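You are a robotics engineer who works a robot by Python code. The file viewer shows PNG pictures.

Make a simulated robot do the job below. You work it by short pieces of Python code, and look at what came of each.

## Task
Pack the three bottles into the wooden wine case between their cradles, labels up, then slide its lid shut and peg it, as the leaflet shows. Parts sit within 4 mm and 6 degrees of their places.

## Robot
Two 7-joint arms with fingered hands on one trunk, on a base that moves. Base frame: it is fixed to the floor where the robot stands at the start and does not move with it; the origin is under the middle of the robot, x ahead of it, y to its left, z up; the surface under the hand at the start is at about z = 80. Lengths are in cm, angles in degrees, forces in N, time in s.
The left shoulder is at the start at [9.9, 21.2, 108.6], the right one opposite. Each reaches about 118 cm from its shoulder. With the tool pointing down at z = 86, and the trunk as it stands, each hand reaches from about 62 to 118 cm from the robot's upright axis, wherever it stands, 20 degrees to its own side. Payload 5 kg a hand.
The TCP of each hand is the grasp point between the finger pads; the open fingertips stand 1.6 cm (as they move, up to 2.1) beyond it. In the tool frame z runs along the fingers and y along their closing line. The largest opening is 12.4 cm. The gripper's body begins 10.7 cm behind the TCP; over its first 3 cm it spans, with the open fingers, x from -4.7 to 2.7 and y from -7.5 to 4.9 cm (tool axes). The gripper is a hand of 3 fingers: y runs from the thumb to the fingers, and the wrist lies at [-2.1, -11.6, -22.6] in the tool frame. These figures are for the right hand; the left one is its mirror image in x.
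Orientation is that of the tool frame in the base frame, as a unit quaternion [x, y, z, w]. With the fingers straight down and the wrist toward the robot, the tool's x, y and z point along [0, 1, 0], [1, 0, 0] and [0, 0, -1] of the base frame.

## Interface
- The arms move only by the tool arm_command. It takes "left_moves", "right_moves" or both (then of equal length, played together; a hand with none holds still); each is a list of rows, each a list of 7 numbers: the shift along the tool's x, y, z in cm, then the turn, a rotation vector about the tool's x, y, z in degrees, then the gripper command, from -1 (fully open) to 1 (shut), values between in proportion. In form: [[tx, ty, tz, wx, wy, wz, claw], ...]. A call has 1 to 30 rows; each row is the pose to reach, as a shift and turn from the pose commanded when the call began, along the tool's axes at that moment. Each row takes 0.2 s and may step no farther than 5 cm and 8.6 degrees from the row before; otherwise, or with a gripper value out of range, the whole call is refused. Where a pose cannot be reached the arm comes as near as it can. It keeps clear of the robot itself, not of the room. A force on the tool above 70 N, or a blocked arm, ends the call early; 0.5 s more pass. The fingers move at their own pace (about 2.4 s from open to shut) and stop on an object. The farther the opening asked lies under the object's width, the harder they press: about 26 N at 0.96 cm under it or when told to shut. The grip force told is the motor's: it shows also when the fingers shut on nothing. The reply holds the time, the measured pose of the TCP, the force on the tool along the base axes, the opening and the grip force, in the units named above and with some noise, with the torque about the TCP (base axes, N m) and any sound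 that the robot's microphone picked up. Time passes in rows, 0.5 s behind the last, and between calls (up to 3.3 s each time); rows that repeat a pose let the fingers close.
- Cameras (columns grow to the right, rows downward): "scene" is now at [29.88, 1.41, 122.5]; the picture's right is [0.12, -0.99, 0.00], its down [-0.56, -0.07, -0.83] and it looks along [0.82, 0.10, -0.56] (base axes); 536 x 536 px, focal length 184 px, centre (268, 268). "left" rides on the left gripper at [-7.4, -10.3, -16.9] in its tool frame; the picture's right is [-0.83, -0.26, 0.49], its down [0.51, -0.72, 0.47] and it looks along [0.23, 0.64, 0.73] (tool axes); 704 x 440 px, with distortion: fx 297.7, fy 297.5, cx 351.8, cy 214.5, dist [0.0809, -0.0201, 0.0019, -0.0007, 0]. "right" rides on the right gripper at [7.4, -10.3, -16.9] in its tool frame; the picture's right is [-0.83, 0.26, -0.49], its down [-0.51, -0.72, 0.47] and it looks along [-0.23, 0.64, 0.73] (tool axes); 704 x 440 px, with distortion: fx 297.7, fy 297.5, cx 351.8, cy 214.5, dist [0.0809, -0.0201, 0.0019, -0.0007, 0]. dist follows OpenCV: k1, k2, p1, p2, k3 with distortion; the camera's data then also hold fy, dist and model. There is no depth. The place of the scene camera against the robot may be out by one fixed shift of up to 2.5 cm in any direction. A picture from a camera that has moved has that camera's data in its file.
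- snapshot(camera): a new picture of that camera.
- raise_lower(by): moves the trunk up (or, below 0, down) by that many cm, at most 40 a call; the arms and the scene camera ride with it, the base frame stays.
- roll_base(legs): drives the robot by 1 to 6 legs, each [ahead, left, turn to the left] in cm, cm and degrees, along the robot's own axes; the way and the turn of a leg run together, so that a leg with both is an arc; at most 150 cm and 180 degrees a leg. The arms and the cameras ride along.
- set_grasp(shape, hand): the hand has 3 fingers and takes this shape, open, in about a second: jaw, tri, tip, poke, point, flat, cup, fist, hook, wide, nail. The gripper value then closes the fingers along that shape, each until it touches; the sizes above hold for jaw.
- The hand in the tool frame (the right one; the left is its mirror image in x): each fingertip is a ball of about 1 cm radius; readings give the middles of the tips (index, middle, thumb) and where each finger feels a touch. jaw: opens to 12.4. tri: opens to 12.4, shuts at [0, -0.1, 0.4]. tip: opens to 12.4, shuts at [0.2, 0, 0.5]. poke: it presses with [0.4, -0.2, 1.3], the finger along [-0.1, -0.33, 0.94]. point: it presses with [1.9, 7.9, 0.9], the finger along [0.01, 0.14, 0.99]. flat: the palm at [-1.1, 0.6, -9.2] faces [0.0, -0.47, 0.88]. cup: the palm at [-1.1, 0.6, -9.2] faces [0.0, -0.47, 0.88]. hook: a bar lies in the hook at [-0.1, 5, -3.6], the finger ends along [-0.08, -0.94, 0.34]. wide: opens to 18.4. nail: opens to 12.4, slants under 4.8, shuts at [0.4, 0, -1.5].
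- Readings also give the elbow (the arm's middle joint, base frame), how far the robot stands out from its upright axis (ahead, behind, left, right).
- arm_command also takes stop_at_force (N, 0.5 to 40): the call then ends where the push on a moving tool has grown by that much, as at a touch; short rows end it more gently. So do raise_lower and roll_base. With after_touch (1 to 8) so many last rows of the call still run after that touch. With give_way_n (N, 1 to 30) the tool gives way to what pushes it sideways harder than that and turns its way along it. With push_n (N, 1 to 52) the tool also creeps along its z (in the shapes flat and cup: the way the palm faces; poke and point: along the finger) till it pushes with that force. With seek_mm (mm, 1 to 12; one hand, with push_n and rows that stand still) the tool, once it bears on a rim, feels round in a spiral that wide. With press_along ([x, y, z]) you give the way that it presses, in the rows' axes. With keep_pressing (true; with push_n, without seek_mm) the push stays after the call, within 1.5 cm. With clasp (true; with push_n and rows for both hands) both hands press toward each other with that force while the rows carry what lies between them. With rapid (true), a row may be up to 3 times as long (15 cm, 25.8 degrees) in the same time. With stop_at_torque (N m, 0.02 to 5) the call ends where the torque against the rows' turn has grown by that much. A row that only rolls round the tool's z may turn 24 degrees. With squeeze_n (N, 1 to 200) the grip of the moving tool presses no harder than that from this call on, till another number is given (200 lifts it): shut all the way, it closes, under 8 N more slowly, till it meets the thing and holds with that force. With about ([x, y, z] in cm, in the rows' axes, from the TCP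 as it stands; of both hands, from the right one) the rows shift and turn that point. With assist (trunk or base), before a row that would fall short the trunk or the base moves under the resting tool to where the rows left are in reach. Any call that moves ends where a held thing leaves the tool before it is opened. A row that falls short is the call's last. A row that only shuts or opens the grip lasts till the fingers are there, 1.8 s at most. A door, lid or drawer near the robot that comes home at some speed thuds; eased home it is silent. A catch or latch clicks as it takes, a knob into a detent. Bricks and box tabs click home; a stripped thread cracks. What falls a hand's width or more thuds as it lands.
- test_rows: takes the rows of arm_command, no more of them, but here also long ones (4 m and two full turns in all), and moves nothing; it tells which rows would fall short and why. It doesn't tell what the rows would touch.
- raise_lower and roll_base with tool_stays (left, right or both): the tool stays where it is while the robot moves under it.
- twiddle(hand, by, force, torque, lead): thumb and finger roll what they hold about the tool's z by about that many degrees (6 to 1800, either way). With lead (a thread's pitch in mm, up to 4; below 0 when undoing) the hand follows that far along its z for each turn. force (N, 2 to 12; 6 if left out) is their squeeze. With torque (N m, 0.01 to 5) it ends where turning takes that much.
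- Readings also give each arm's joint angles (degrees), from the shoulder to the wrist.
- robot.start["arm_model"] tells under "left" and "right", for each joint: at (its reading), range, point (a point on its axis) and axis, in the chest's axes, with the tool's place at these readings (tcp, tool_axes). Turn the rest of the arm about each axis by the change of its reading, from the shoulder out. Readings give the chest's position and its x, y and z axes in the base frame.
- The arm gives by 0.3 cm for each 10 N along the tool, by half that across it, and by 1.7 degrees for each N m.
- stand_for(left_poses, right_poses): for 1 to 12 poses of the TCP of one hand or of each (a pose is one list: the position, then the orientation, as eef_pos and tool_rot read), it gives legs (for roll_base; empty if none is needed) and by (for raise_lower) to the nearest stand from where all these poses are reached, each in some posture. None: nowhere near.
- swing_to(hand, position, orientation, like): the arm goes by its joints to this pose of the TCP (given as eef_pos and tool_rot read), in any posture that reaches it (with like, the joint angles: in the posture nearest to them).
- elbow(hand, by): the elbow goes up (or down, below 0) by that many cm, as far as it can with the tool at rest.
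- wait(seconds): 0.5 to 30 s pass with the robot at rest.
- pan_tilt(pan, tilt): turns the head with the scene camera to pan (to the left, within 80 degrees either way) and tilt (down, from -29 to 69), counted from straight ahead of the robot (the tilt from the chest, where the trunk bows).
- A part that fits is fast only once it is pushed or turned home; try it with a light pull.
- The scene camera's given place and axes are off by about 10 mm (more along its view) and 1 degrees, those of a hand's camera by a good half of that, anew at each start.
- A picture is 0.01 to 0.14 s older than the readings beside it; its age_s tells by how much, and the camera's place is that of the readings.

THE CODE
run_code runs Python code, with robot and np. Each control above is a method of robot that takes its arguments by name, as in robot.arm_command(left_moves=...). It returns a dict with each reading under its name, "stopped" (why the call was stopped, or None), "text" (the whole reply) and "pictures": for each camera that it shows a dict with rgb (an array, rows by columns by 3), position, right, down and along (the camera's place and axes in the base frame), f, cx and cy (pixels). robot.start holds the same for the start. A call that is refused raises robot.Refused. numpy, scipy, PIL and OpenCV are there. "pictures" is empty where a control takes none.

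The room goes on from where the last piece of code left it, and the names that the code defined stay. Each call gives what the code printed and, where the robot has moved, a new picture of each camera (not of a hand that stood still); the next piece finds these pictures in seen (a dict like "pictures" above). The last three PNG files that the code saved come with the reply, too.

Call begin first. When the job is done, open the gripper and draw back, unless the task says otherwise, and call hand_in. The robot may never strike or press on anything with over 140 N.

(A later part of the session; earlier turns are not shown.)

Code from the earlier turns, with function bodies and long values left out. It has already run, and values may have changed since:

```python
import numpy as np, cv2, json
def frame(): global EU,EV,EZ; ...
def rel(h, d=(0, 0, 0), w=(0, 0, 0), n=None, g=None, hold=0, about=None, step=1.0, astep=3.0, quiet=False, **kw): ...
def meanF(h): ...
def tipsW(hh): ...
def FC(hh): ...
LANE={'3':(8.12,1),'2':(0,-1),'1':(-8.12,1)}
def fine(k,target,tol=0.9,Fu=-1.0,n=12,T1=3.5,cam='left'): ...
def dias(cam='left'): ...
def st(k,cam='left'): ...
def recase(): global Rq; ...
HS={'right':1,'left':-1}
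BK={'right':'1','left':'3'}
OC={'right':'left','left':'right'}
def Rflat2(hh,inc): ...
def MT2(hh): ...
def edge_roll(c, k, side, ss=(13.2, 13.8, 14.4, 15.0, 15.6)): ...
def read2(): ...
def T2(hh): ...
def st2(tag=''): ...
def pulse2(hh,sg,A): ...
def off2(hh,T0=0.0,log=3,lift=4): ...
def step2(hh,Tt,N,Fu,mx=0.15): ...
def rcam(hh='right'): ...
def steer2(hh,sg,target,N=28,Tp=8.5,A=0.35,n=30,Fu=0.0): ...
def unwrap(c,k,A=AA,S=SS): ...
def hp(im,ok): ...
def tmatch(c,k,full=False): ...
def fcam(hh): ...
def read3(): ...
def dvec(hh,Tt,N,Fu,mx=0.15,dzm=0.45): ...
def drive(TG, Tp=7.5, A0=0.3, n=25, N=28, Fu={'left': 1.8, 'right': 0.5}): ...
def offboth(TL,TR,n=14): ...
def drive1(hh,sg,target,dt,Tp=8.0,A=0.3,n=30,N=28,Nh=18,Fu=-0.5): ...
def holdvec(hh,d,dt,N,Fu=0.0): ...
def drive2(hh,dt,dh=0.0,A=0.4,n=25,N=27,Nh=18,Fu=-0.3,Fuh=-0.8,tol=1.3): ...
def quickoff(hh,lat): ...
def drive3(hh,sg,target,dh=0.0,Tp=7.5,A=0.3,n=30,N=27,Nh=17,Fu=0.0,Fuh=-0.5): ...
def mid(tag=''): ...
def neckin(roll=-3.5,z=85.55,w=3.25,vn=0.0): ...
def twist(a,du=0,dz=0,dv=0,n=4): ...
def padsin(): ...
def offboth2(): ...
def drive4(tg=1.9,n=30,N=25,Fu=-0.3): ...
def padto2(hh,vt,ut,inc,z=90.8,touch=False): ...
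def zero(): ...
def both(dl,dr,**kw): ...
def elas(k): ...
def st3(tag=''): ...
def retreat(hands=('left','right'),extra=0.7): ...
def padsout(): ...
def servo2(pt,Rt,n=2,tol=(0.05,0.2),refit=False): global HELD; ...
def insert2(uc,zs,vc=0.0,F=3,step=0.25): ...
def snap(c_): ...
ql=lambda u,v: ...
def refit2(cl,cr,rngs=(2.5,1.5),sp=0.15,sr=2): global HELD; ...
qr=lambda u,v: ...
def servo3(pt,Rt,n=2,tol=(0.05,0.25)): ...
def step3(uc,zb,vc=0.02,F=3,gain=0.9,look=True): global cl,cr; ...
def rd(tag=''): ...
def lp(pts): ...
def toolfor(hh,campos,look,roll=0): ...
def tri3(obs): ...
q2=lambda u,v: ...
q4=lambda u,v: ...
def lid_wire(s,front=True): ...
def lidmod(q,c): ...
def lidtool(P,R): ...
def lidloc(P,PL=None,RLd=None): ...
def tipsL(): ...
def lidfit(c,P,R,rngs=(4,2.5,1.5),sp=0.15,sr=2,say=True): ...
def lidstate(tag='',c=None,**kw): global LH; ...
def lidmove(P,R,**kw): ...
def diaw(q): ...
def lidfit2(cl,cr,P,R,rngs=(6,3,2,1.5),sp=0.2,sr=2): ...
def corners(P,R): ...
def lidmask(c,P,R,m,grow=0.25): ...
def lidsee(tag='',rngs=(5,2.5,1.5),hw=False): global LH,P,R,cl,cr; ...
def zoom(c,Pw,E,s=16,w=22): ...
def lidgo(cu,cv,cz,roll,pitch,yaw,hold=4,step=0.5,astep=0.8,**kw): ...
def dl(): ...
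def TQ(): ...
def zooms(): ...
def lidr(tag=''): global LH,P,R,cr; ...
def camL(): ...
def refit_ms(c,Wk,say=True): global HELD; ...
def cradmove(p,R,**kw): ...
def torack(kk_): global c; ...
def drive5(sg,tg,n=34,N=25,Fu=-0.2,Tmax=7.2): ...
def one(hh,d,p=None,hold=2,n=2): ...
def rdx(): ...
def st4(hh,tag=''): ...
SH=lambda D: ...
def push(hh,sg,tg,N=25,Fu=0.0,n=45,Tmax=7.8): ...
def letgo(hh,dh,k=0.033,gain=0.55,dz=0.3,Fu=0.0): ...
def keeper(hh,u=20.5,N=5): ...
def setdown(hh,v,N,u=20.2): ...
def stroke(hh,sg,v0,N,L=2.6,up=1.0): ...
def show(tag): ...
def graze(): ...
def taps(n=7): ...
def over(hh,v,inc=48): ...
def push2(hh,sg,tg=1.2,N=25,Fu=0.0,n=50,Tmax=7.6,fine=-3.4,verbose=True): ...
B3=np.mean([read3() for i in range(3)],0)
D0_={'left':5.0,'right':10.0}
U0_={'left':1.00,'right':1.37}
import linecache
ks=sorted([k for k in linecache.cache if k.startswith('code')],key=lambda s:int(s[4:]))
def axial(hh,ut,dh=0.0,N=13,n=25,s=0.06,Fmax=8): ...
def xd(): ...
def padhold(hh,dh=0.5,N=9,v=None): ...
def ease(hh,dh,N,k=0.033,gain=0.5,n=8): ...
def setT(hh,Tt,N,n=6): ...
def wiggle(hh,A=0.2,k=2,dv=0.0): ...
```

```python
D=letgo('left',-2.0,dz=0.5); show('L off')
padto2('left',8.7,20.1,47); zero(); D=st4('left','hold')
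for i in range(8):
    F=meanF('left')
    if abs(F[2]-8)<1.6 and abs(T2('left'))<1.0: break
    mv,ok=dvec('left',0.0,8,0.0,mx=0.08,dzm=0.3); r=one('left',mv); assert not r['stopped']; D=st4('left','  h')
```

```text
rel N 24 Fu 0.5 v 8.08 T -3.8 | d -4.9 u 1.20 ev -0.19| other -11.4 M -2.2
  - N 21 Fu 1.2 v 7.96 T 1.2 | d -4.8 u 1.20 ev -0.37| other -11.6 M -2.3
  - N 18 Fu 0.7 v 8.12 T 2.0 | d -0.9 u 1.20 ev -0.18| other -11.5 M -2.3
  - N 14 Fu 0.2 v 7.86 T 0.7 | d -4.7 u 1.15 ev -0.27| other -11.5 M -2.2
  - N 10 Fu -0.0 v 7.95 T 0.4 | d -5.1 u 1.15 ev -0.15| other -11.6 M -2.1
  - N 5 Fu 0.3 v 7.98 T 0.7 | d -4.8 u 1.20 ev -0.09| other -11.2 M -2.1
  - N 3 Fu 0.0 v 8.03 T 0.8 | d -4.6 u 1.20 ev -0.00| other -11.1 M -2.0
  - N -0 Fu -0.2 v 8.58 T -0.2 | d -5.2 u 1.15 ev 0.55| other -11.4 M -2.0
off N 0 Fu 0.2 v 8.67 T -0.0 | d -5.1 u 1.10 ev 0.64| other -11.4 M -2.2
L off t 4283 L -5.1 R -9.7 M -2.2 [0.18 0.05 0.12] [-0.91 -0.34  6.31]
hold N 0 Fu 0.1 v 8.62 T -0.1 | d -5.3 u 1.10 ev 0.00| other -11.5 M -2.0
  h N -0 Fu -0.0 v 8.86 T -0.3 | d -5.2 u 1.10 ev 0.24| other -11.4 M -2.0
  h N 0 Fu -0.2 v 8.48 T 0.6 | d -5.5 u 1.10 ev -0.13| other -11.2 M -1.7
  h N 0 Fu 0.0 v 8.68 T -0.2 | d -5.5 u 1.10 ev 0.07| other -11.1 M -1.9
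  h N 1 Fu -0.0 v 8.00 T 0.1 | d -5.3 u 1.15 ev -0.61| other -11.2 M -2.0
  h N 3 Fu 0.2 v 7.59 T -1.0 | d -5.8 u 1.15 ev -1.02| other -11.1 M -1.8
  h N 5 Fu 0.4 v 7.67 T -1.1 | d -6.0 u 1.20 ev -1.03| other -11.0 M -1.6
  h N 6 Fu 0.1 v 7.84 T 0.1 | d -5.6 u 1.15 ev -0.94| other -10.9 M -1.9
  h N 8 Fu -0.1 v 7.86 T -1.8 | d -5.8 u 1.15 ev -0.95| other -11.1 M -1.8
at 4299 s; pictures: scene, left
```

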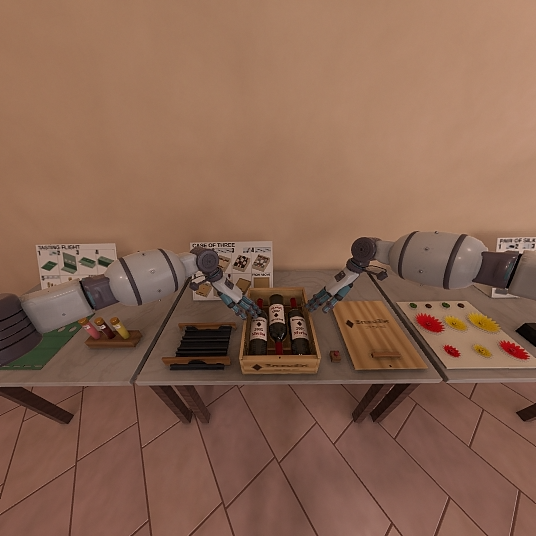

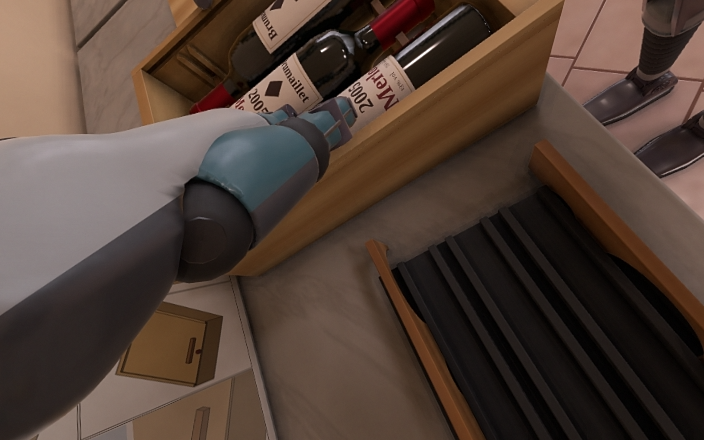

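```python
KS=('left','right')
def st2(tag=''):
    D=rdx(); d={k:D[k]-SH(D) for k in KS}
    print(tag,' || '.join('%s N %2.0f Fu %4.1f v %5.2f T %4.1f d %5.1f u %.2f'%(k[0],meanF(k)[2],FC(k)[0],tipsW(k)[1][1],T2(k),d[k],D['u'+k]) for k in KS),'M %.1f'%D['M']); return d,D
def duo(tg,sg,n=40,I0=1.0,Tmax=7.8,Nmin=9):
    d,D=st2('start'); I={k:I0 for k in KS}; vel={k:0 for k in KS}; stall={k:0 for k in KS}
    for i in range(n):
        err={k:sg[k]*(tg[k]-d[k]) for k in KS}; pred={k:err[k]-1.2*max(min(vel[k],1.5),0) for k in KS}
        if all(pred[k]<0.9 for k in KS): print('   done'); break
        mv={}; pu={k:None for k in KS}
        for k in KS:
            s=sg[k]; Tk=s*T2(k); F=meanF(k); o=OC[k]
            if s*(tipsW(k)[1][1]-LANE[BK[k]][0])>1.2: print('   off top',k); return d
            if pred[k]<0.9: Td=float(np.clip(0.6*pred[k],-1.5,0.5))
            else:
                wait_=err[o]-err[k]>2.0 and err[k]<6
                Td=min(Tmax,0.5*pred[k]+I[k])
                if wait_: Td=min(Td,3.0)
                elif vel[k]<0.3 and Tk>Td-1.2: I[k]=min(I[k]+0.7,6); stall[k]+=1
                else: stall[k]=0
                if vel[k]>0.9 and Tk>2.5: I[k]=max(I[k]-1.5,0); Td=min(Td,0.5*pred[k]+I[k])
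                if stall[k]>=2 and Tk>Tmax-1.4: pu[k]=s*(0.25 if err[k]>6 else 0.15); stall[k]=1
            Nd=float(np.clip(abs(Td)/0.3,Nmin,25))
            dz=float(np.clip((Nd-F[2])*0.07,-0.45,0.45)) if abs(F[2]-Nd)>1.5 else 0
            Tc=s*np.sign(Td)*min(abs(Td),0.32*max(F[2]+8*dz,0)); e=Tc-T2(k) if F[2]>1.5 else 0
            if abs(e)<0.4: e=0
            lim=0.08 if s*e>0 else 0.2
            Fu=float(np.clip(-3*(1.38-D['u'+k]),-0.8,0.8))
            du=-float(np.clip(0.03*(Fu-F@EU)+0.08*dz,-0.15,0.15)); beta=(tipsW(k)[1][1]-LANE[BK[k]][0])/4.2
            ff=-(0.13*HS[k]+0.3*beta)*dz if F[2]>1.5 else 0
            mv[k]=(float(np.clip(0.04*e,-lim,lim))+ff)*EV-dz*EZ+du*EU
        r=both(mv['left'],mv['right'],n=2,hold=2,pl=pu['left'],pr=pu['right'])
        if r['stopped']: print('FORCE STOP',r['stopped']); break
        d0=d; d,D=st2('P' if any(pu.values()) else ' '); vel={k:sg[k]*(d[k]-d0[k]) for k in KS}
    return d
def letgo2(dh,k=0.033,gain=0.4,dz=0.55):
    d,D=st2('rel'); off={h_:False for h_ in KS}
    for i in range(14):
        mv={}
        for hh in KS:
            F=meanF(hh)
            if off[hh] or F[2]<1.2:
                mv[hh]=(0.0 if off[hh] else 0.5)*EZ; off[hh]=True; continue
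            e=float(np.clip((dh[hh]-d[hh])*0.064*gain,-0.1,0.1)); z=dz
            if abs(T2(hh))>1.0+0.08*F[2]: e=-float(np.clip(T2(hh)*0.035,-0.2,0.2)); z=dz*0.6
            if F[2]<4.5: z=0.7
            du=-float(np.clip(0.03*(0-F@EU)-0.08*z,-0.1,0.1))
            mv[hh]=(e+HS[hh]*k*min(8*z,F[2]))*EV+z*EZ+du*EU
        if all(off.values()): break
        r=both(mv['left'],mv['right'],n=2,hold=2)
        if r['stopped']: print('FORCE STOP',r['stopped']); break
        d,D=st2('  -')
    both(0.8*EZ,0.8*EZ,n=2,hold=3); return st2('off')[0]
rel('right',1.8*EZ,n=1,hold=1,quiet=True)
over('right',-8.8,47); padto2('right',-8.8,20.1,47); zero()
d=duo({'left':4.0,'right':4.0},{'left':1,'right':1},n=45)
d=letgo2({'left':3.5,'right':3.5})
```

```text
start l N  8 Fu  0.2 v  7.84 T -1.5 d  -6.2 u 1.15 || r N  0 Fu -0.2 v -8.84 T -0.1 d  -9.6 u 1.27 M -1.7
  l N 11 Fu  0.5 v  7.93 T -0.2 d  -6.3 u 1.20 || r N -0 Fu  0.1 v -9.00 T  0.2 d -10.1 u 1.27 M -1.8
  l N 14 Fu  0.2 v  7.99 T -1.2 d  -6.4 u 1.15 || r N  2 Fu -0.2 v -8.83 T -0.3 d  -9.6 u 1.27 M -1.7
  l N 18 Fu -0.6 v  8.08 T -0.3 d  -5.8 u 1.20 || r N  2 Fu -0.2 v -8.45 T -0.4 d  -9.8 u 1.27 M -2.0
  l N 18 Fu -0.1 v  8.17 T  2.0 d  -2.6 u 1.20 || r N  7 Fu -0.6 v -8.52 T -0.3 d -10.1 u 1.27 M -1.7
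  l N 14 Fu -0.3 v  8.27 T  3.1 d  -1.2 u 1.20 || r N 11 Fu -1.1 v -8.39 T  0.8 d  -9.4 u 1.32 M -1.6
  l N 11 Fu  0.4 v  8.45 T  2.2 d   0.2 u 1.20 || r N 15 Fu -0.7 v -8.18 T  2.2 d  -9.5 u 1.32 M -1.8
  l N  9 Fu  0.5 v  8.12 T  0.2 d  -2.9 u 1.15 || r N 19 Fu -1.4 v -8.17 T  3.2 d  -9.1 u 1.37 M -1.4
  l N  9 Fu  0.6 v  8.15 T  0.1 d  -1.7 u 1.15 || r N 22 Fu -1.4 v -8.01 T  6.4 d  -7.6 u 1.37 M -0.8
  l N 10 Fu  0.0 v  8.30 T  0.8 d  -0.6 u 1.15 || r N 17 Fu -0.4 v -8.05 T  1.6 d  -9.3 u 1.37 M -0.7
  l N 11 Fu -0.3 v  8.33 T  0.3 d  -0.9 u 1.15 || r N 21 Fu -0.6 v -8.05 T  4.3 d  -8.1 u 1.37 M -0.4
  l N 10 Fu -0.2 v  8.51 T  1.3 d  -0.7 u 1.15 || r N 19 Fu -0.3 v -8.24 T  2.0 d  -9.1 u 1.37 M -0.2
  l N  9 Fu  0.0 v  8.52 T  1.2 d  -0.2 u 1.15 || r N 21 Fu -0.1 v -8.10 T  4.2 d  -7.7 u 1.37 M -0.3
  l N  9 Fu -0.0 v  8.61 T  1.4 d  -2.9 u 1.20 || r N 19 Fu -0.2 v -8.12 T  2.4 d  -8.2 u 1.37 M 0.2
  l N 10 Fu -0.0 v  8.48 T  0.6 d  -1.1 u 1.20 || r N 20 Fu  0.2 v -7.98 T  4.5 d  -7.4 u 1.32 M 0.4
  l N 11 Fu -0.1 v  8.62 T  1.1 d  -2.5 u 1.20 || r N 18 Fu  0.2 v -7.76 T  5.4 d  -6.1 u 1.32 M 0.6
  l N 11 Fu  0.1 v  8.69 T  1.1 d   0.5 u 1.20 || r N 16 Fu  0.0 v -7.77 T  3.4 d  -6.6 u 1.32 M 0.6
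  l N 10 Fu -0.5 v  8.89 T  1.3 d   0.9 u 1.20 || r N 15 Fu -0.1 v -7.75 T  3.5 d  -7.2 u 1.32 M 1.0
  l N  9 Fu  0.1 v  8.94 T  1.8 d   2.0 u 1.25 || r N 19 Fu -0.0 v -7.69 T  5.7 d  -5.4 u 1.32 M 0.7
  l N  9 Fu -0.1 v  8.89 T  0.6 d  -0.2 u 1.20 || r N 15 Fu  0.3 v -7.79 T  1.9 d  -7.4 u 1.32 M 1.1
  l N 10 Fu -0.0 v  8.82 T  0.2 d   1.8 u 1.25 || r N 17 Fu -0.1 v -7.78 T  4.8 d  -6.2 u 1.32 M 0.8
  l N  9 Fu -0.1 v  8.83 T  0.7 d   0.6 u 1.25 || r N 16 Fu -0.4 v -7.65 T  3.7 d  -7.1 u 1.32 M 0.8
  l N 10 Fu -0.1 v  8.80 T  0.3 d   0.6 u 1.25 || r N 18 Fu -0.5 v -7.61 T  3.9 d  -5.7 u 1.32 M 0.8
  l N  9 Fu  0.6 v  8.98 T  0.3 d   0.9 u 1.20 || r N 15 Fu  0.2 v -7.67 T  3.0 d  -6.1 u 1.32 M 1.3
  l N  9 Fu -0.3 v  9.05 T  1.0 d   3.9 u 1.25 || r N 15 Fu  0.3 v -7.57 T  3.9 d  -5.3 u 1.32 M 1.3
  l N  9 Fu  0.2 v  9.00 T  0.4 d   1.9 u 1.20 || r N 16 Fu -0.3 v -7.48 T  4.3 d  -3.7 u 1.32 M 1.1
  l N  9 Fu -0.3 v  8.98 T  0.0 d   5.0 u 1.25 || r N 12 Fu -0.1 v -7.54 T  2.4 d  -5.8 u 1.32 M 1.1
  l N  7 Fu  0.1 v  8.66 T -1.3 d   1.2 u 1.15 || r N 15 Fu  0.2 v -7.54 T  4.7 d  -4.9 u 1.32 M 2.2
  l N  9 Fu -0.1 v  8.96 T  0.6 d   1.6 u 1.20 || r N 13 Fu -0.0 v -7.54 T  3.2 d  -4.0 u 1.32 M 1.1
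  l N 10 Fu -0.2 v  9.01 T  0.6 d   2.0 u 1.20 || r N 12 Fu -0.1 v -7.58 T  2.7 d  -5.2 u 1.32 M 0.9
  l N 10 Fu  0.0 v  9.00 T  0.8 d   2.4 u 1.20 || r N 14 Fu -0.0 v -7.44 T  3.4 d  -4.5 u 1.32 M 0.9
  l N 10 Fu -0.1 v  8.86 T  0.4 d   2.7 u 1.25 || r N 14 Fu -0.0 v -7.53 T  2.7 d  -4.6 u 1.32 M 0.9
  l N 10 Fu -0.3 v  8.91 T -0.2 d   3.3 u 1.30 || r N 14 Fu  0.3 v -7.56 T  3.9 d  -3.7 u 1.32 M 0.6
  l N 10 Fu  0.0 v  8.90 T  0.4 d   3.3 u 1.30 || r N 13 Fu  0.2 v -7.55 T  2.8 d  -3.9 u 1.32 M 0.7
  l N 10 Fu -0.4 v  8.92 T  0.2 d   3.2 u 1.30 || r N 13 Fu  0.1 v -7.56 T  3.0 d  -3.9 u 1.32 M 0.7
  l N 10 Fu  0.0 v  8.91 T -0.0 d   3.3 u 1.30 || r N 16 Fu  0.0 v -7.45 T  6.0 d  -3.7 u 1.27 M 0.5
  l N 11 Fu  0.3 v  8.91 T  0.1 d   3.2 u 1.30 || r N 15 Fu -1.1 v -7.39 T  6.8 d  -3.6 u 1.32 M 0.8
P l N 10 Fu -0.0 v  9.06 T  0.8 d   5.1 u 1.25 || r N 14 Fu -0.3 v -7.44 T  4.5 d  -3.9 u 1.32 M 0.7
  l N 10 Fu -0.3 v  8.94 T -0.5 d   3.3 u 1.25 || r N 18 Fu -0.1 v -7.30 T  6.4 d  -3.5 u 1.32 M 0.6
  l N  9 Fu  0.4 v  9.00 T  0.4 d   4.2 u 1.25 || r N 17 Fu -0.0 v -7.06 T  5.8 d  -3.6 u 1.32 M 0.8
  l N  9 Fu  0.6 v  9.21 T  1.4 d   6.4 u 1.30 || r N 20 Fu -0.5 v -7.41 T  4.7 d  -3.8 u 1.32 M 0.6
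  l N 10 Fu -0.1 v  9.24 T  0.1 d   3.4 u 1.25 || r N 21 Fu -1.1 v -7.31 T  5.8 d  -3.7 u 1.32 M 0.5
  l N 10 Fu -0.1 v  9.05 T -0.4 d   3.5 u 1.25 || r N 21 Fu -0.4 v -7.14 T  4.7 d  -3.8 u 1.32 M 0.3
  l N 10 Fu  0.1 v  9.00 T -1.1 d   3.3 u 1.20 || r N 23 Fu -0.2 v -7.33 T  6.1 d  -3.8 u 1.32 M 0.4
  l N  8 Fu -0.2 v  8.87 T -0.8 d   3.3 u 1.20 || r N 25 Fu -0.2 v -7.31 T  7.1 d  -3.0 u 1.32 M 0.6
  l N  9 Fu -0.0 v  8.97 T  0.3 d   3.3 u 1.25 || r N 23 Fu -0.0 v -7.33 T  4.5 d  -2.7 u 1.32 M 0.4
rel l N  9 Fu -0.0 v  8.97 T  0.3 d   3.3 u 1.25 || r N 23 Fu -0.0 v -7.33 T  4.5 d  -2.7 u 1.32 M 0.4
  - l N  4 Fu -0.1 v  9.16 T  0.7 d   7.4 u 1.30 || r N 20 Fu -0.1 v -7.36 T  3.4 d  -5.6 u 1.32 M 0.5
  - l N  1 Fu  0.3 v  8.44 T -0.6 d   7.2 u 1.25 || r N 18 Fu -0.5 v -7.29 T  3.0 d  -6.3 u 1.32 M 0.8
  - l N -0 Fu -0.0 v  8.72 T  0.0 d   7.5 u 1.25 || r N 16 Fu -0.1 v -7.29 T  2.7 d  -6.1 u 1.32 M 0.4
  - l N  0 Fu -0.2 v  8.78 T  0.2 d   7.2 u 1.30 || r N 13 Fu -0.2 v -7.49 T  0.1 d  -6.5 u 1.32 M 0.8
  - l N -0 Fu  0.2 v  8.78 T  0.2 d   7.5 u 1.30 || r N  8 Fu -0.1 v -7.45 T  0.2 d  -6.7 u 1.32 M 0.5
  - l N -0 Fu  0.1 v  8.87 T -0.0 d   7.4 u 1.30 || r N  4 Fu  0.3 v -7.25 T  0.4 d  -6.5 u 1.32 M 0.7
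  - l N  0 Fu  0.1 v  8.88 T  0.1 d   7.6 u 1.30 || r N -0 Fu  0.1 v -7.06 T -0.1 d  -6.7 u 1.32 M 0.5
off l N  0 Fu -0.1 v  8.76 T  0.2 d   7.7 u 1.25 || r N -0 Fu  0.1 v -7.17 T -0.3 d  -6.6 u 1.32 M 0.5
at 4412 s; pictures: scene, right, left
```

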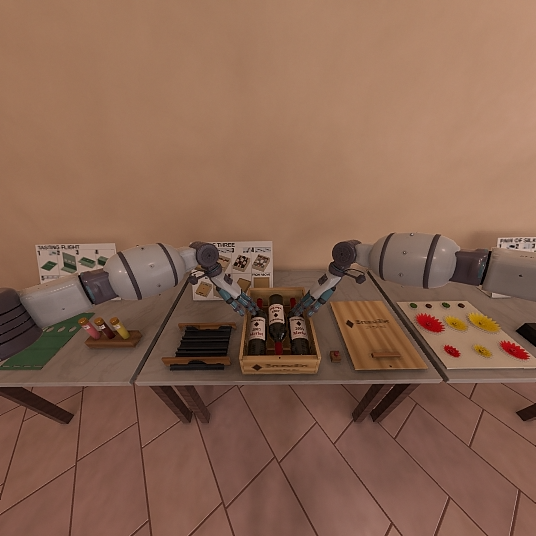

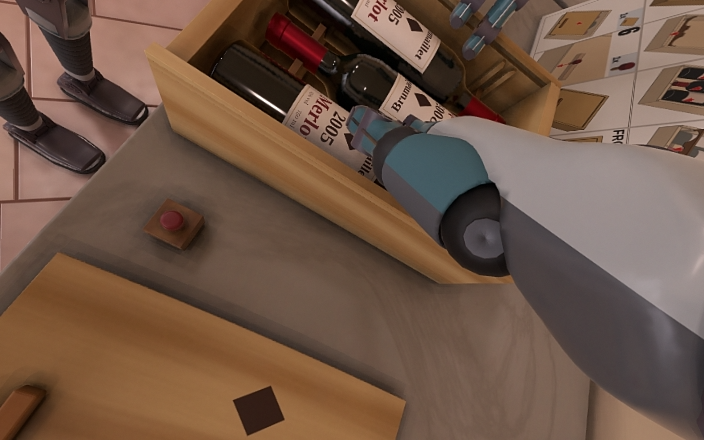

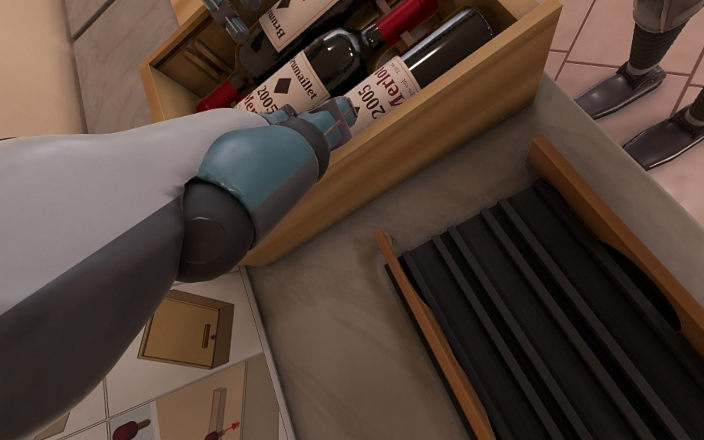

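```python
def duo(tg,sg,n=40,I0=2.0,Tmax=7.8,Nmin=9,tol=0.6):
    d,D=st2('start'); I={k:I0 for k in KS}; vel={k:0 for k in KS}; stall={k:0 for k in KS}; best={k:sg[k]*d[k] for k in KS}
    for i in range(n):
        err={k:sg[k]*tg[k]-best[k] for k in KS}; pred={k:err[k]-0.8*min(vel[k],1.0) for k in KS}
        if all(pred[k]<tol for k in KS): print('   done'); break
        mv={}; pu={k:None for k in KS}
        for k in KS:
            s=sg[k]; Tk=s*T2(k); F=meanF(k); o=OC[k]; en=s*(tg[k]-d[k])
            if s*(tipsW(k)[1][1]-LANE[BK[k]][0])>1.2: print('   off top',k); return d
            if pred[k]<tol: Td=float(np.clip(0.45*(en-1.5),-1.5,0.8))
            else:
                wait_=err[o]-err[k]>1.5 and err[k]<3.5
                Td=min(Tmax,0.45*pred[k]+I[k])
                if wait_: Td=min(Td,0.8); I[k]=min(I[k],1.5)
                elif vel[k]<0.25 and Tk>Td-1.5: I[k]=min(I[k]+0.6,6); stall[k]+=1
                else: stall[k]=0
                if vel[k]>0.8 and Tk>2.0 and err[k]<4: I[k]=max(I[k]-1.5,0); Td=min(Td,0.45*pred[k]+I[k])
                if stall[k]>=2 and Tk>Tmax-1.4: pu[k]=s*(0.25 if err[k]>6 else 0.15); stall[k]=1
            Nd=float(np.clip(abs(Td)/0.29,Nmin,25))
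            dz=float(np.clip((Nd-F[2])*0.07,-0.45,0.45)) if abs(F[2]-Nd)>1.5 else 0
            Tc=s*np.sign(Td)*min(abs(Td),0.32*max(F[2]+8*dz,0)); e=Tc-T2(k) if F[2]>1.5 else 0
            if abs(e)<0.4: e=0
            lim=0.08 if s*e>0 else (0.2 if Tk>Td+2.5 else 0.05)
            Fu=float(np.clip(-4*(1.38-D['u'+k]),-0.8,0.8))
            du=-float(np.clip(0.03*(Fu-F@EU)+0.08*dz,-0.15,0.15)); beta=(tipsW(k)[1][1]-LANE[BK[k]][0])/4.2
            ff=-(0.13*HS[k]+0.3*beta)*dz if F[2]>1.5 else 0
            mv[k]=(float(np.clip(0.035*e,-lim,lim))+ff)*EV-dz*EZ+du*EU
        r=both(mv['left'],mv['right'],n=2,hold=2,pl=pu['left'],pr=pu['right'])
        if r['stopped']: print('FORCE STOP',r['stopped']); break
        d,D=st2('P' if any(pu.values()) else ' ')
        for k in KS:
            b=max(best[k]-0.05,sg[k]*d[k]); vel[k]=max(b-best[k],0); best[k]=b
    return d
def padsto(vl,vr):
    padto2('left',vl,20.1,47); padto2('right',vr,20.1,47); zero()
padsto(8.8,-8.8)
d=duo({'left':-1.3,'right':2.3},{'left':-1,'right':1},n=45)
d=letgo2({'left':-0.5,'right':1.5})
```

```text
start l N -0 Fu  0.0 v  8.95 T -0.1 d   7.4 u 1.25 || r N -0 Fu -0.1 v -8.79 T -0.3 d  -6.8 u 1.32 M 0.8
  l N -0 Fu  0.2 v  8.90 T  0.3 d   7.6 u 1.25 || r N -0 Fu  0.7 v -8.80 T  0.2 d  -6.6 u 1.32 M 0.6
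  l N -0 Fu -0.3 v  9.22 T -0.4 d   7.8 u 1.20 || r N  2 Fu -0.3 v -8.83 T -0.2 d  -7.2 u 1.32 M 0.7
  l N  4 Fu -0.2 v  8.81 T -0.6 d   4.2 u 1.25 || r N  1 Fu  0.2 v -8.17 T  0.9 d  -7.5 u 1.32 M 0.7
  l N  6 Fu -0.3 v  8.93 T -0.8 d   3.6 u 1.25 || r N  7 Fu  0.3 v -8.11 T -0.3 d  -7.6 u 1.32 M 0.3
  l N 11 Fu -0.0 v  8.69 T -2.5 d   3.7 u 1.25 || r N 12 Fu  0.6 v -8.01 T -0.2 d  -8.0 u 1.32 M 0.2
  l N 13 Fu  0.9 v  8.85 T -1.4 d   3.6 u 1.25 || r N 15 Fu  0.5 v -8.27 T  0.1 d  -8.1 u 1.32 M 0.3
  l N 13 Fu  0.3 v  8.77 T -2.4 d   3.3 u 1.25 || r N 19 Fu  0.0 v -8.12 T  2.0 d  -8.1 u 1.32 M 0.4
  l N 14 Fu  0.6 v  8.89 T -2.2 d   3.7 u 1.25 || r N 20 Fu -0.3 v -8.18 T  1.7 d  -8.0 u 1.32 M 0.2
  l N  9 Fu -0.0 v  8.78 T -3.3 d   3.4 u 1.25 || r N 20 Fu -0.2 v -8.16 T  3.0 d  -7.4 u 1.32 M 0.1
  l N 16 Fu -0.3 v  8.70 T -6.1 d   2.9 u 1.25 || r N 21 Fu -0.1 v -8.07 T  3.4 d  -6.6 u 1.32 M 0.0
  l N 15 Fu -0.6 v  8.54 T -6.9 d   1.3 u 1.25 || r N 21 Fu -0.5 v -7.88 T  5.7 d  -4.4 u 1.32 M 0.6
  l N 10 Fu -0.7 v  8.72 T -1.1 d   2.0 u 1.25 || r N 17 Fu  0.1 v -8.12 T  2.5 d  -6.3 u 1.32 M 0.3
  l N 11 Fu -0.3 v  8.71 T -0.8 d   1.9 u 1.25 || r N 18 Fu -0.3 v -8.02 T  4.4 d  -5.5 u 1.32 M 0.2
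  l N  9 Fu -0.0 v  8.70 T  0.0 d   2.2 u 1.25 || r N 18 Fu -0.6 v -7.89 T  5.2 d  -4.1 u 1.32 M 0.4
  l N 10 Fu  0.1 v  8.74 T -0.6 d   2.2 u 1.25 || r N 18 Fu -0.7 v -7.79 T  5.3 d  -3.6 u 1.32 M 0.6
  l N 10 Fu -0.2 v  8.67 T -1.5 d   2.0 u 1.25 || r N 18 Fu -0.2 v -7.80 T  4.3 d  -4.1 u 1.32 M 0.4
  l N  9 Fu  0.4 v  8.68 T -0.8 d   1.9 u 1.25 || r N 18 Fu -0.6 v -7.80 T  4.3 d  -4.0 u 1.32 M 0.3
  l N 10 Fu -0.5 v  8.65 T -0.9 d   1.3 u 1.25 || r N 19 Fu -0.2 v -7.66 T  4.5 d  -4.2 u 1.32 M 0.7
  l N 10 Fu -0.6 v  8.64 T -0.7 d   0.9 u 1.25 || r N 19 Fu  0.4 v -7.71 T  4.6 d  -3.9 u 1.32 M 0.6
  l N 10 Fu -0.1 v  8.61 T -1.1 d   0.9 u 1.25 || r N 22 Fu -0.5 v -7.83 T  5.9 d  -3.1 u 1.37 M 0.4
  l N  9 Fu -0.1 v  8.60 T  0.1 d  -0.0 u 1.25 || r N 21 Fu -0.6 v -7.55 T  5.4 d  -3.1 u 1.37 M 1.0
  l N  9 Fu  0.3 v  8.54 T -1.2 d  -0.0 u 1.20 || r N 21 Fu  0.0 v -7.58 T  6.0 d  -3.1 u 1.37 M 1.0
  l N 10 Fu  0.4 v  8.72 T -0.3 d  -0.1 u 1.20 || r N 22 Fu  0.2 v -7.79 T  6.0 d  -3.0 u 1.37 M 0.5
  l N  9 Fu -0.0 v  8.75 T  0.2 d  -0.3 u 1.20 || r N 24 Fu  0.1 v -7.68 T  6.7 d  -2.6 u 1.37 M 1.1
  l N  9 Fu  0.2 v  8.74 T  0.1 d   0.1 u 1.20 || r N 24 Fu  0.1 v -7.67 T  3.9 d  -1.9 u 1.37 M 0.8
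  l N  9 Fu -0.1 v  8.62 T  0.0 d  -0.2 u 1.25 || r N 25 Fu  0.6 v -7.47 T  4.4 d  -0.2 u 1.37 M 0.5
  l N  9 Fu -0.3 v  8.67 T -0.3 d  -0.1 u 1.20 || r N 21 Fu  0.4 v -7.41 T  3.9 d   0.5 u 1.32 M 0.2
  l N  9 Fu -0.1 v  8.67 T -0.1 d  -0.8 u 1.25 || r N 17 Fu -0.5 v -7.26 T  3.1 d   2.4 u 1.32 M -0.3
   done
rel l N  9 Fu -0.1 v  8.67 T -0.1 d  -0.6 u 1.30 || r N 17 Fu -0.5 v -7.26 T  3.1 d   3.6 u 1.32 M -0.8
  - l N  6 Fu -0.2 v  8.98 T  0.3 d  -0.0 u 1.30 || r N 14 Fu  0.5 v -7.33 T  1.1 d   1.3 u 1.32 M -1.8
  - l N  2 Fu  0.3 v  8.54 T  0.4 d   0.6 u 1.25 || r N 10 Fu -0.1 v -7.25 T -0.1 d   1.4 u 1.27 M -2.1
  - l N  0 Fu  0.0 v  8.31 T  0.2 d  -1.3 u 1.30 || r N  5 Fu -0.3 v -7.26 T -0.5 d   3.1 u 1.32 M -2.2
  - l N -0 Fu -0.4 v  8.50 T  0.0 d  -1.6 u 1.20 || r N  1 Fu  0.1 v -7.28 T -1.3 d   1.5 u 1.32 M -2.1
  - l N -0 Fu -0.0 v  8.49 T  0.2 d  -1.1 u 1.20 || r N  0 Fu  0.0 v -7.39 T  0.2 d   5.9 u 1.32 M -2.2
off l N  0 Fu -0.2 v  8.36 T -0.0 d  -1.2 u 1.20 || r N  0 Fu -0.3 v -7.16 T -0.1 d   5.9 u 1.32 M -2.2
at 4489 s; pictures: scene, left
```

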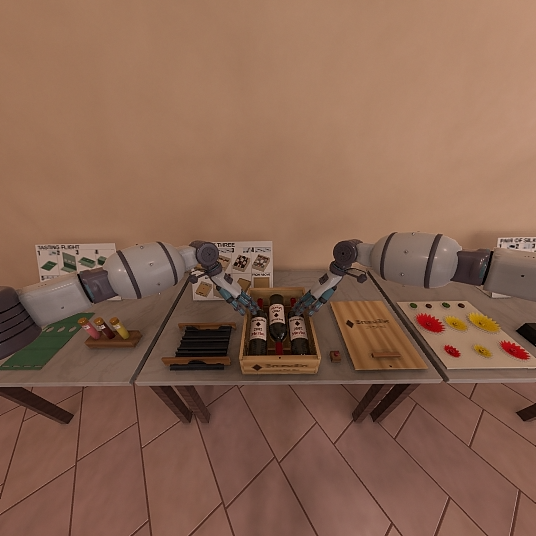

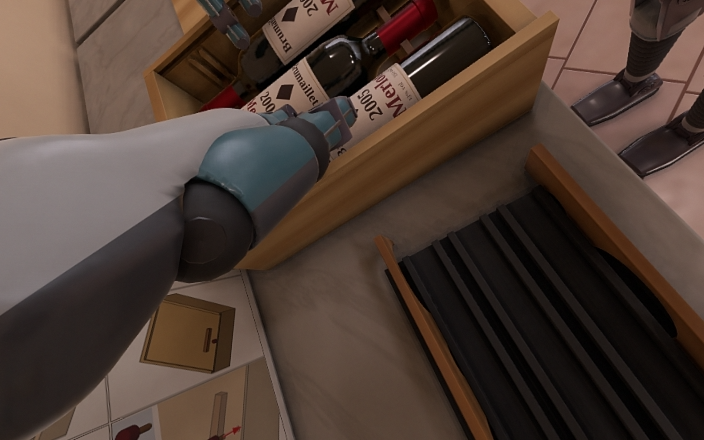

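```python
padsto(8.6,-7.5)
d=duo({'left':-1.0,'right':-1.2},{'left':-1,'right':-1},n=35,I0=1.5)
d=letgo2({'left':-0.8,'right':-0.8})
```

```text
start l N -0 Fu  0.1 v  8.49 T -0.0 d  -1.4 u 1.25 || r N  0 Fu  0.1 v -7.51 T  0.2 d   5.9 u 1.37 M -2.0
  l N -0 Fu  0.2 v  8.55 T  0.2 d  -1.2 u 1.25 || r N  0 Fu -0.2 v -7.45 T  0.0 d   6.0 u 1.32 M -2.2
  l N  2 Fu  0.4 v  8.58 T -0.3 d   3.7 u 1.30 || r N  2 Fu  0.1 v -7.38 T  0.4 d  -0.1 u 1.47 M -5.9
   done
rel l N  2 Fu  0.4 v  8.58 T -0.3 d   3.8 u 1.30 || r N  2 Fu  0.1 v -7.38 T  0.4 d  -0.0 u 1.52 M -6.0
  - l N -0 Fu -0.1 v  8.51 T  0.5 d   2.3 u 1.25 || r N  0 Fu  0.6 v -7.32 T -0.2 d   6.4 u 1.42 M -2.3
off l N  0 Fu  0.1 v  8.53 T  0.2 d   2.5 u 1.25 || r N -0 Fu  0.1 v -7.40 T -0.1 d   6.2 u 1.32 M -2.3
at 4503 s; pictures: scene, left
```

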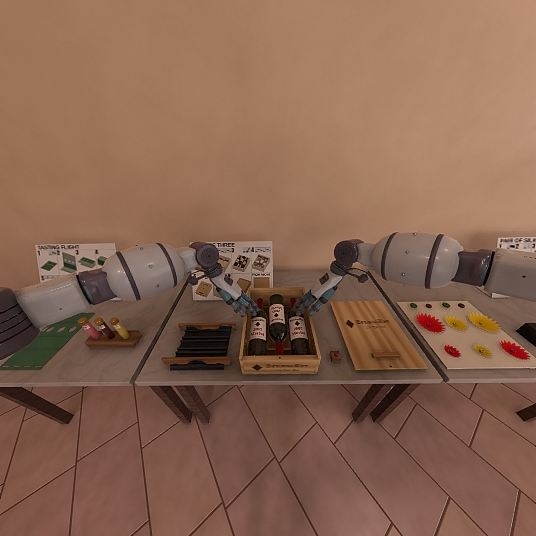

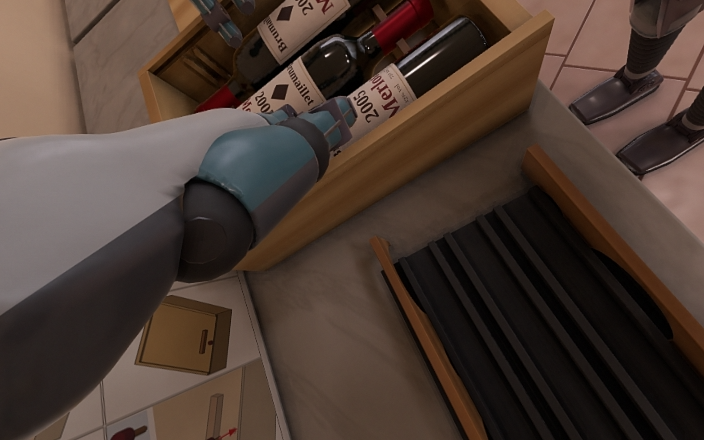

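```python
LASTR=[None,None,0]
def st2(tag=''):
    x=read3()-B3; sh=(x[4]+x[5])/2
    D={'left':x[0]+D0_['left'],'right':x[2]+D0_['right'],'M':sh,'uleft':U0_['left']+x[1],'uright':U0_['right']+x[3]}
    d={k:D[k]-SH(D) for k in KS}
    if abs(x[4]-x[5])>3.0 and LASTR[0] is not None:
        print('  glitch',np.round(x[:6],1)); d,D=dict(LASTR[0]),dict(LASTR[1])
    LASTR[0],LASTR[1]=d,D
    print(tag,' || '.join('%s N %2.0f Fu %4.1f v %5.2f T %4.1f d %5.1f u %.2f'%(k[0],meanF(k)[2],FC(k)[0],tipsW(k)[1][1],T2(k),d[k],D['u'+k]) for k in KS),'M %.1f'%D['M']); return d,D
padsto(8.6,-7.5)
d=duo({'left':-1.0,'right':-1.2},{'left':-1,'right':-1},n=35,I0=1.0)
d=letgo2({'left':-0.8,'right':-0.8})
```

```text
start l N -0 Fu  0.2 v  8.77 T -0.1 d   2.3 u 1.20 || r N  0 Fu -0.1 v -7.60 T  0.1 d   6.2 u 1.32 M -2.2
  l N  0 Fu  0.1 v  8.53 T  0.4 d   2.2 u 1.25 || r N -0 Fu -0.1 v -7.56 T  0.1 d   6.2 u 1.37 M -2.2
  l N  1 Fu  0.1 v  8.73 T -0.5 d   1.1 u 1.30 || r N  2 Fu  0.0 v -7.37 T  0.4 d   6.6 u 1.32 M -2.4
  l N  4 Fu -0.3 v  8.49 T -0.2 d  -1.6 u 1.25 || r N  5 Fu  0.7 v -7.30 T  1.6 d   6.9 u 1.32 M -2.5
  l N  8 Fu -0.0 v  8.68 T -1.0 d   2.1 u 1.25 || r N  8 Fu  1.3 v -7.24 T -0.0 d   5.6 u 1.27 M -2.6
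  l N  8 Fu  0.4 v  8.67 T  0.4 d   2.9 u 1.25 || r N 11 Fu  0.1 v -7.25 T -1.1 d   4.9 u 1.27 M -2.5
  l N  7 Fu -0.3 v  8.50 T -0.5 d   0.9 u 1.20 || r N 11 Fu  0.3 v -7.32 T -3.0 d   4.3 u 1.27 M -2.6
  l N  8 Fu -0.2 v  8.70 T -0.2 d   0.6 u 1.25 || r N 11 Fu  0.1 v -7.26 T -3.2 d   3.4 u 1.27 M -2.3
  l N  8 Fu -0.5 v  8.70 T  0.1 d   1.8 u 1.30 || r N 11 Fu  0.4 v -7.27 T -1.4 d   3.8 u 1.27 M -2.6
  l N  6 Fu  0.0 v  8.61 T -1.7 d   0.8 u 1.25 || r N 11 Fu  0.0 v -7.30 T -3.0 d   3.0 u 1.27 M -2.4
  l N 10 Fu -0.5 v  9.07 T -0.7 d   5.4 u 1.30 || r N 11 Fu -0.1 v -7.43 T -2.6 d   2.9 u 1.27 M -2.4
  l N  7 Fu -0.5 v  8.51 T -1.2 d   1.0 u 1.30 || r N 10 Fu -0.6 v -7.50 T -3.7 d   1.9 u 1.32 M -2.4
  l N 11 Fu -0.4 v  8.79 T -0.7 d   1.2 u 1.30 || r N 10 Fu -0.2 v -7.49 T -2.6 d   1.5 u 1.27 M -2.5
  l N 11 Fu -0.9 v  8.79 T -1.8 d   1.0 u 1.30 || r N 11 Fu -0.1 v -7.49 T -1.3 d   1.6 u 1.27 M -2.6
  l N  8 Fu -0.2 v  8.78 T -0.3 d   1.5 u 1.25 || r N 10 Fu -0.5 v -7.38 T -0.4 d   1.7 u 1.32 M -2.5
  l N  8 Fu  0.4 v  8.85 T -0.3 d   1.8 u 1.30 || r N 10 Fu -1.0 v -7.41 T -0.3 d   1.5 u 1.32 M -2.4
  l N  9 Fu  0.1 v  8.79 T -0.3 d   2.6 u 1.25 || r N 10 Fu -0.2 v -7.61 T -0.7 d   1.2 u 1.32 M -2.7
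  l N  8 Fu -0.6 v  8.82 T -0.4 d   2.8 u 1.25 || r N  9 Fu -0.1 v -7.71 T -1.8 d   0.1 u 1.32 M -2.9
   done
rel l N  8 Fu -0.6 v  8.82 T -0.4 d   2.6 u 1.25 || r N  9 Fu -0.1 v -7.71 T -1.8 d   0.3 u 1.32 M -2.7
  - l N  5 Fu -0.5 v  8.75 T -0.9 d   2.0 u 1.35 || r N  7 Fu -0.6 v -7.66 T -1.2 d  -0.2 u 1.32 M -2.1
  - l N  1 Fu -0.0 v  8.33 T -1.0 d   1.5 u 1.35 || r N  4 Fu -0.2 v -7.71 T -1.5 d  -0.5 u 1.32 M -2.4
  - l N -0 Fu -0.1 v  8.43 T  0.0 d   6.5 u 1.30 || r N  0 Fu -0.1 v -7.69 T  0.0 d  -1.0 u 1.32 M -2.4
off l N  0 Fu -0.1 v  8.36 T  0.1 d   6.5 u 1.25 || r N -0 Fu  0.1 v -7.71 T  0.2 d  -1.1 u 1.32 M -2.3
at 4545 s; pictures: scene
```

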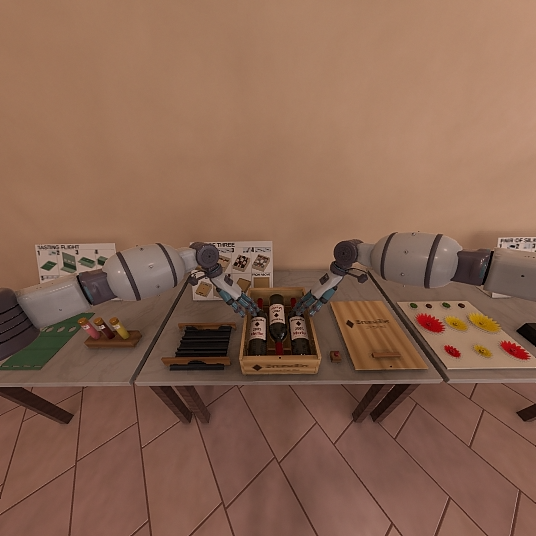

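```python
def duo(tg,sg,n=40,I0=1.0,Tmax=7.8,Nmin=9,tol=0.7):
    d,D=st2('start'); I={k:I0 for k in KS}; hist={k:[sg[k]*d[k]] for k in KS}; vel={k:0 for k in KS}; stall={k:0 for k in KS}
    for i in range(n):
        err={k:sg[k]*tg[k]-max(hist[k][-2:]) for k in KS}; pred={k:err[k]-0.8*min(vel[k],0.8) for k in KS}
        if all(pred[k]<tol for k in KS) and all(meanF(k)[2]>4 for k in KS): print('   done'); break
        mv={}; pu={k:None for k in KS}
        for k in KS:
            s=sg[k]; Tk=s*T2(k); F=meanF(k); o=OC[k]
            if s*(tipsW(k)[1][1]-LANE[BK[k]][0])>1.2: print('   off top',k); return d
            Td=float(np.clip(0.6*pred[k]+I[k]*(pred[k]>tol)+0.5,-1.5,Tmax))
            if pred[k]>tol:
                if vel[k]<0.25 and Tk>Td-1.3: I[k]=min(I[k]+0.4,5); stall[k]+=1
                else: stall[k]=0
                if stall[k]>=2 and Tk>Tmax-1.4: pu[k]=s*(0.25 if err[k]>6 else 0.15); stall[k]=1
                if pred[k]<2: I[k]=min(I[k],1.5)
            else: I[k]=0.5
            Nd=float(np.clip(abs(Td)/0.3,Nmin,25))
            dz=float(np.clip((Nd-F[2])*0.07,-0.45,0.45)) if abs(F[2]-Nd)>1.5 else 0
            Tc=s*np.sign(Td)*min(abs(Td),0.32*max(F[2]+8*dz,0)); e=Tc-T2(k) if F[2]>1.5 else 0
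            if abs(e)<0.3: e=0
            lim=0.09 if s*e>0 else (0.2 if Tk>Td+2.5 else 0.05)
            Fu=float(np.clip(-4*(1.38-D['u'+k]),-0.8,0.8))
            du=-float(np.clip(0.03*(Fu-F@EU)+0.08*dz,-0.15,0.15)); beta=(tipsW(k)[1][1]-LANE[BK[k]][0])/4.2
            ff=-(0.13*HS[k]+0.3*beta)*dz if F[2]>1.5 else 0
            mv[k]=(float(np.clip(0.045*e,-lim,lim))+ff)*EV-dz*EZ+du*EU
        r=both(mv['left'],mv['right'],n=2,hold=2,pl=pu['left'],pr=pu['right'])
        if r['stopped']: print('FORCE STOP',r['stopped']); break
        d,D=st2('P' if any(pu.values()) else ' ')
        for k in KS:
            b0=max(hist[k][-2:]); hist[k].append(sg[k]*d[k]); vel[k]=max(max(hist[k][-2:])-b0,0)
    return d
padsto(8.6,-7.6)
d=duo({'left':-1.2,'right':-1.2},{'left':-1,'right':-1},n=35,I0=0.8)
d=letgo2({'left':-1.0,'right':-1.0})
```

```text
start l N -0 Fu -0.3 v  8.69 T  0.0 d   6.4 u 1.35 || r N  0 Fu  0.2 v -7.60 T  0.1 d  -0.7 u 1.32 M -2.4
  l N -0 Fu -0.1 v  8.69 T  0.0 d   6.5 u 1.30 || r N -0 Fu  0.0 v -7.69 T  0.1 d  -0.8 u 1.32 M -2.3
  l N  0 Fu  0.0 v  8.70 T -0.3 d   6.7 u 1.30 || r N  2 Fu  0.1 v -7.46 T  0.3 d   3.3 u 1.32 M -2.4
  l N  3 Fu  0.4 v  8.69 T -1.2 d   3.7 u 1.30 || r N  4 Fu  0.2 v -7.43 T  0.4 d   2.4 u 1.32 M -2.6
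  l N  7 Fu  0.8 v  8.82 T -1.3 d   3.4 u 1.30 || r N 10 Fu -0.1 v -7.50 T  2.2 d   4.6 u 1.32 M -2.4
  glitch [ -3.9   0.3 -13.1  -0.1  -4.7  -1.7]
  l N 11 Fu  0.0 v  8.49 T -3.5 d   3.4 u 1.30 || r N  5 Fu  0.4 v -7.39 T  0.0 d   4.6 u 1.32 M -2.4
  l N 12 Fu -0.1 v  8.63 T -3.6 d   2.6 u 1.35 || r N 11 Fu  0.8 v -7.50 T -0.2 d   0.4 u 1.27 M -2.4
  l N 11 Fu -0.6 v  8.62 T -2.6 d   2.5 u 1.35 || r N 11 Fu  0.3 v -7.60 T -2.5 d   0.0 u 1.22 M -2.3
  l N 12 Fu -0.1 v  8.53 T -3.4 d   2.4 u 1.30 || r N 10 Fu  0.5 v -7.61 T -3.2 d  -0.5 u 1.22 M -2.5
  l N 13 Fu -0.2 v  8.44 T -3.7 d   2.1 u 1.30 || r N 10 Fu -0.2 v -7.52 T -2.3 d  -0.5 u 1.22 M -2.3
  l N 15 Fu -0.4 v  8.44 T -5.7 d   1.8 u 1.30 || r N 11 Fu -0.0 v -7.46 T  0.4 d  -0.3 u 1.22 M -2.6
  l N 14 Fu -0.2 v  8.55 T -4.3 d   1.4 u 1.30 || r N  8 Fu -0.5 v -7.60 T -3.7 d  -1.2 u 1.27 M -2.6
  l N 14 Fu -0.6 v  8.40 T -4.4 d   1.5 u 1.30 || r N 10 Fu -0.8 v -7.63 T -0.7 d  -1.4 u 1.27 M -2.9
  l N 14 Fu -0.5 v  8.40 T -3.9 d   0.7 u 1.30 || r N  9 Fu -0.2 v -7.58 T  0.6 d  -1.0 u 1.27 M -2.4
  l N 13 Fu  0.2 v  8.47 T -2.9 d   0.0 u 1.35 || r N  9 Fu -0.5 v -7.64 T  0.2 d   0.1 u 1.27 M -2.5
   done
rel l N 13 Fu  0.2 v  8.47 T -2.9 d   0.0 u 1.35 || r N  9 Fu -0.5 v -7.64 T  0.2 d   0.1 u 1.27 M -2.5
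  - l N  9 Fu -0.1 v  8.56 T -0.6 d   0.7 u 1.35 || r N  4 Fu -0.8 v -7.80 T -2.9 d  -2.6 u 1.27 M -2.7
  - l N  5 Fu  0.4 v  8.45 T -1.0 d   0.6 u 1.25 || r N  1 Fu -0.1 v -7.92 T -0.2 d  -2.7 u 1.32 M -2.5
  - l N  2 Fu -0.1 v  8.19 T -1.7 d  -1.0 u 1.25 || r N -0 Fu -0.1 v -7.58 T  0.1 d  -3.0 u 1.27 M -2.7
  - l N  0 Fu -0.2 v  8.13 T -0.3 d   3.3 u 1.25 || r N -0 Fu  0.3 v -7.55 T  0.3 d  -2.9 u 1.27 M -2.5
off l N  0 Fu  0.1 v  8.22 T  0.1 d   2.8 u 1.30 || r N  1 Fu -0.0 v -7.52 T -0.0 d  -2.9 u 1.27 M -2.0
at 4579 s; pictures: scene
```

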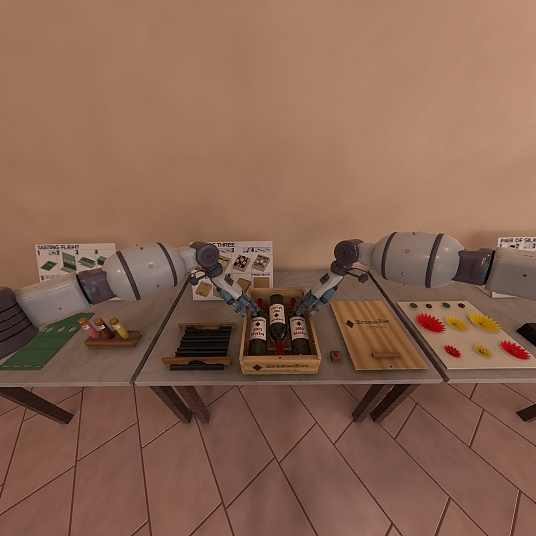

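```python
both(1.5*EZ,1.5*EZ,n=2,hold=3); d,D=st2('up')
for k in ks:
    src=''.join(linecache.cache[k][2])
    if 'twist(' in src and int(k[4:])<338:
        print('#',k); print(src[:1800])
```

```text
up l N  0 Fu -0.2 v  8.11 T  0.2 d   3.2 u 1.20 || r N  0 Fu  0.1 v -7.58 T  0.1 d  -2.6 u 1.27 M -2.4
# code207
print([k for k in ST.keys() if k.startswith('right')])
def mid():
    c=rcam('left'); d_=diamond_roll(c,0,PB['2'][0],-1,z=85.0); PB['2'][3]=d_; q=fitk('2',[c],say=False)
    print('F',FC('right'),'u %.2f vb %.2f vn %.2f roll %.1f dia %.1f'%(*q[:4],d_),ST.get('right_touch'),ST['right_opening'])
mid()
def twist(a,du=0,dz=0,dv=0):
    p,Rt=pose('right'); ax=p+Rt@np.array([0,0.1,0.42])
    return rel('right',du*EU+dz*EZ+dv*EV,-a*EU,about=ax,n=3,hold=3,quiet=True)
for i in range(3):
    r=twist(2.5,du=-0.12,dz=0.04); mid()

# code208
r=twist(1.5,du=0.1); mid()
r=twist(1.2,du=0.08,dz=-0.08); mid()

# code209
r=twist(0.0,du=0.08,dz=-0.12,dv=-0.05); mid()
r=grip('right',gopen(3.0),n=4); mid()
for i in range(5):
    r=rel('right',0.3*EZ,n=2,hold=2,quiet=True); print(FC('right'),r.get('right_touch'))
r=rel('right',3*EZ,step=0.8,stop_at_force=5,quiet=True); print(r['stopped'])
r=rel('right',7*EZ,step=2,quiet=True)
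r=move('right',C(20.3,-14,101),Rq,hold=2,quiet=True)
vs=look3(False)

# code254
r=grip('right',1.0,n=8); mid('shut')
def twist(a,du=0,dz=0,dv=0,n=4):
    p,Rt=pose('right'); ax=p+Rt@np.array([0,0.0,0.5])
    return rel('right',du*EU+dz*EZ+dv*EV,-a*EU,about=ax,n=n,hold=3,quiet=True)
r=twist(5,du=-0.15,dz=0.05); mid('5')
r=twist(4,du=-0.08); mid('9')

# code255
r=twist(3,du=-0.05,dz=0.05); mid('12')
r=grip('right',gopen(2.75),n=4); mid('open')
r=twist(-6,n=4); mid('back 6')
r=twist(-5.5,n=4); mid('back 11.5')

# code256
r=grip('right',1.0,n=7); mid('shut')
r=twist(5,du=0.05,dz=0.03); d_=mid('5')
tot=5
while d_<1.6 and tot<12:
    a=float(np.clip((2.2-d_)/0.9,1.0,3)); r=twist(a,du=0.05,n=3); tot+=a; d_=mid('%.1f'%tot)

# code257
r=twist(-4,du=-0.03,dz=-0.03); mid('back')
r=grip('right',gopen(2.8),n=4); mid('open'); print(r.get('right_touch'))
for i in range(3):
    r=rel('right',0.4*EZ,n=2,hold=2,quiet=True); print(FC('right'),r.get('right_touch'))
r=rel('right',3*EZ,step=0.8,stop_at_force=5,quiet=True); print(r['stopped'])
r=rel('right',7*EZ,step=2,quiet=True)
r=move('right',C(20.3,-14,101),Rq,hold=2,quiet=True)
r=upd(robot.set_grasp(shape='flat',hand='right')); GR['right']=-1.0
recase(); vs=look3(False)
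at 4580 s; pictures: scene, right, left
```

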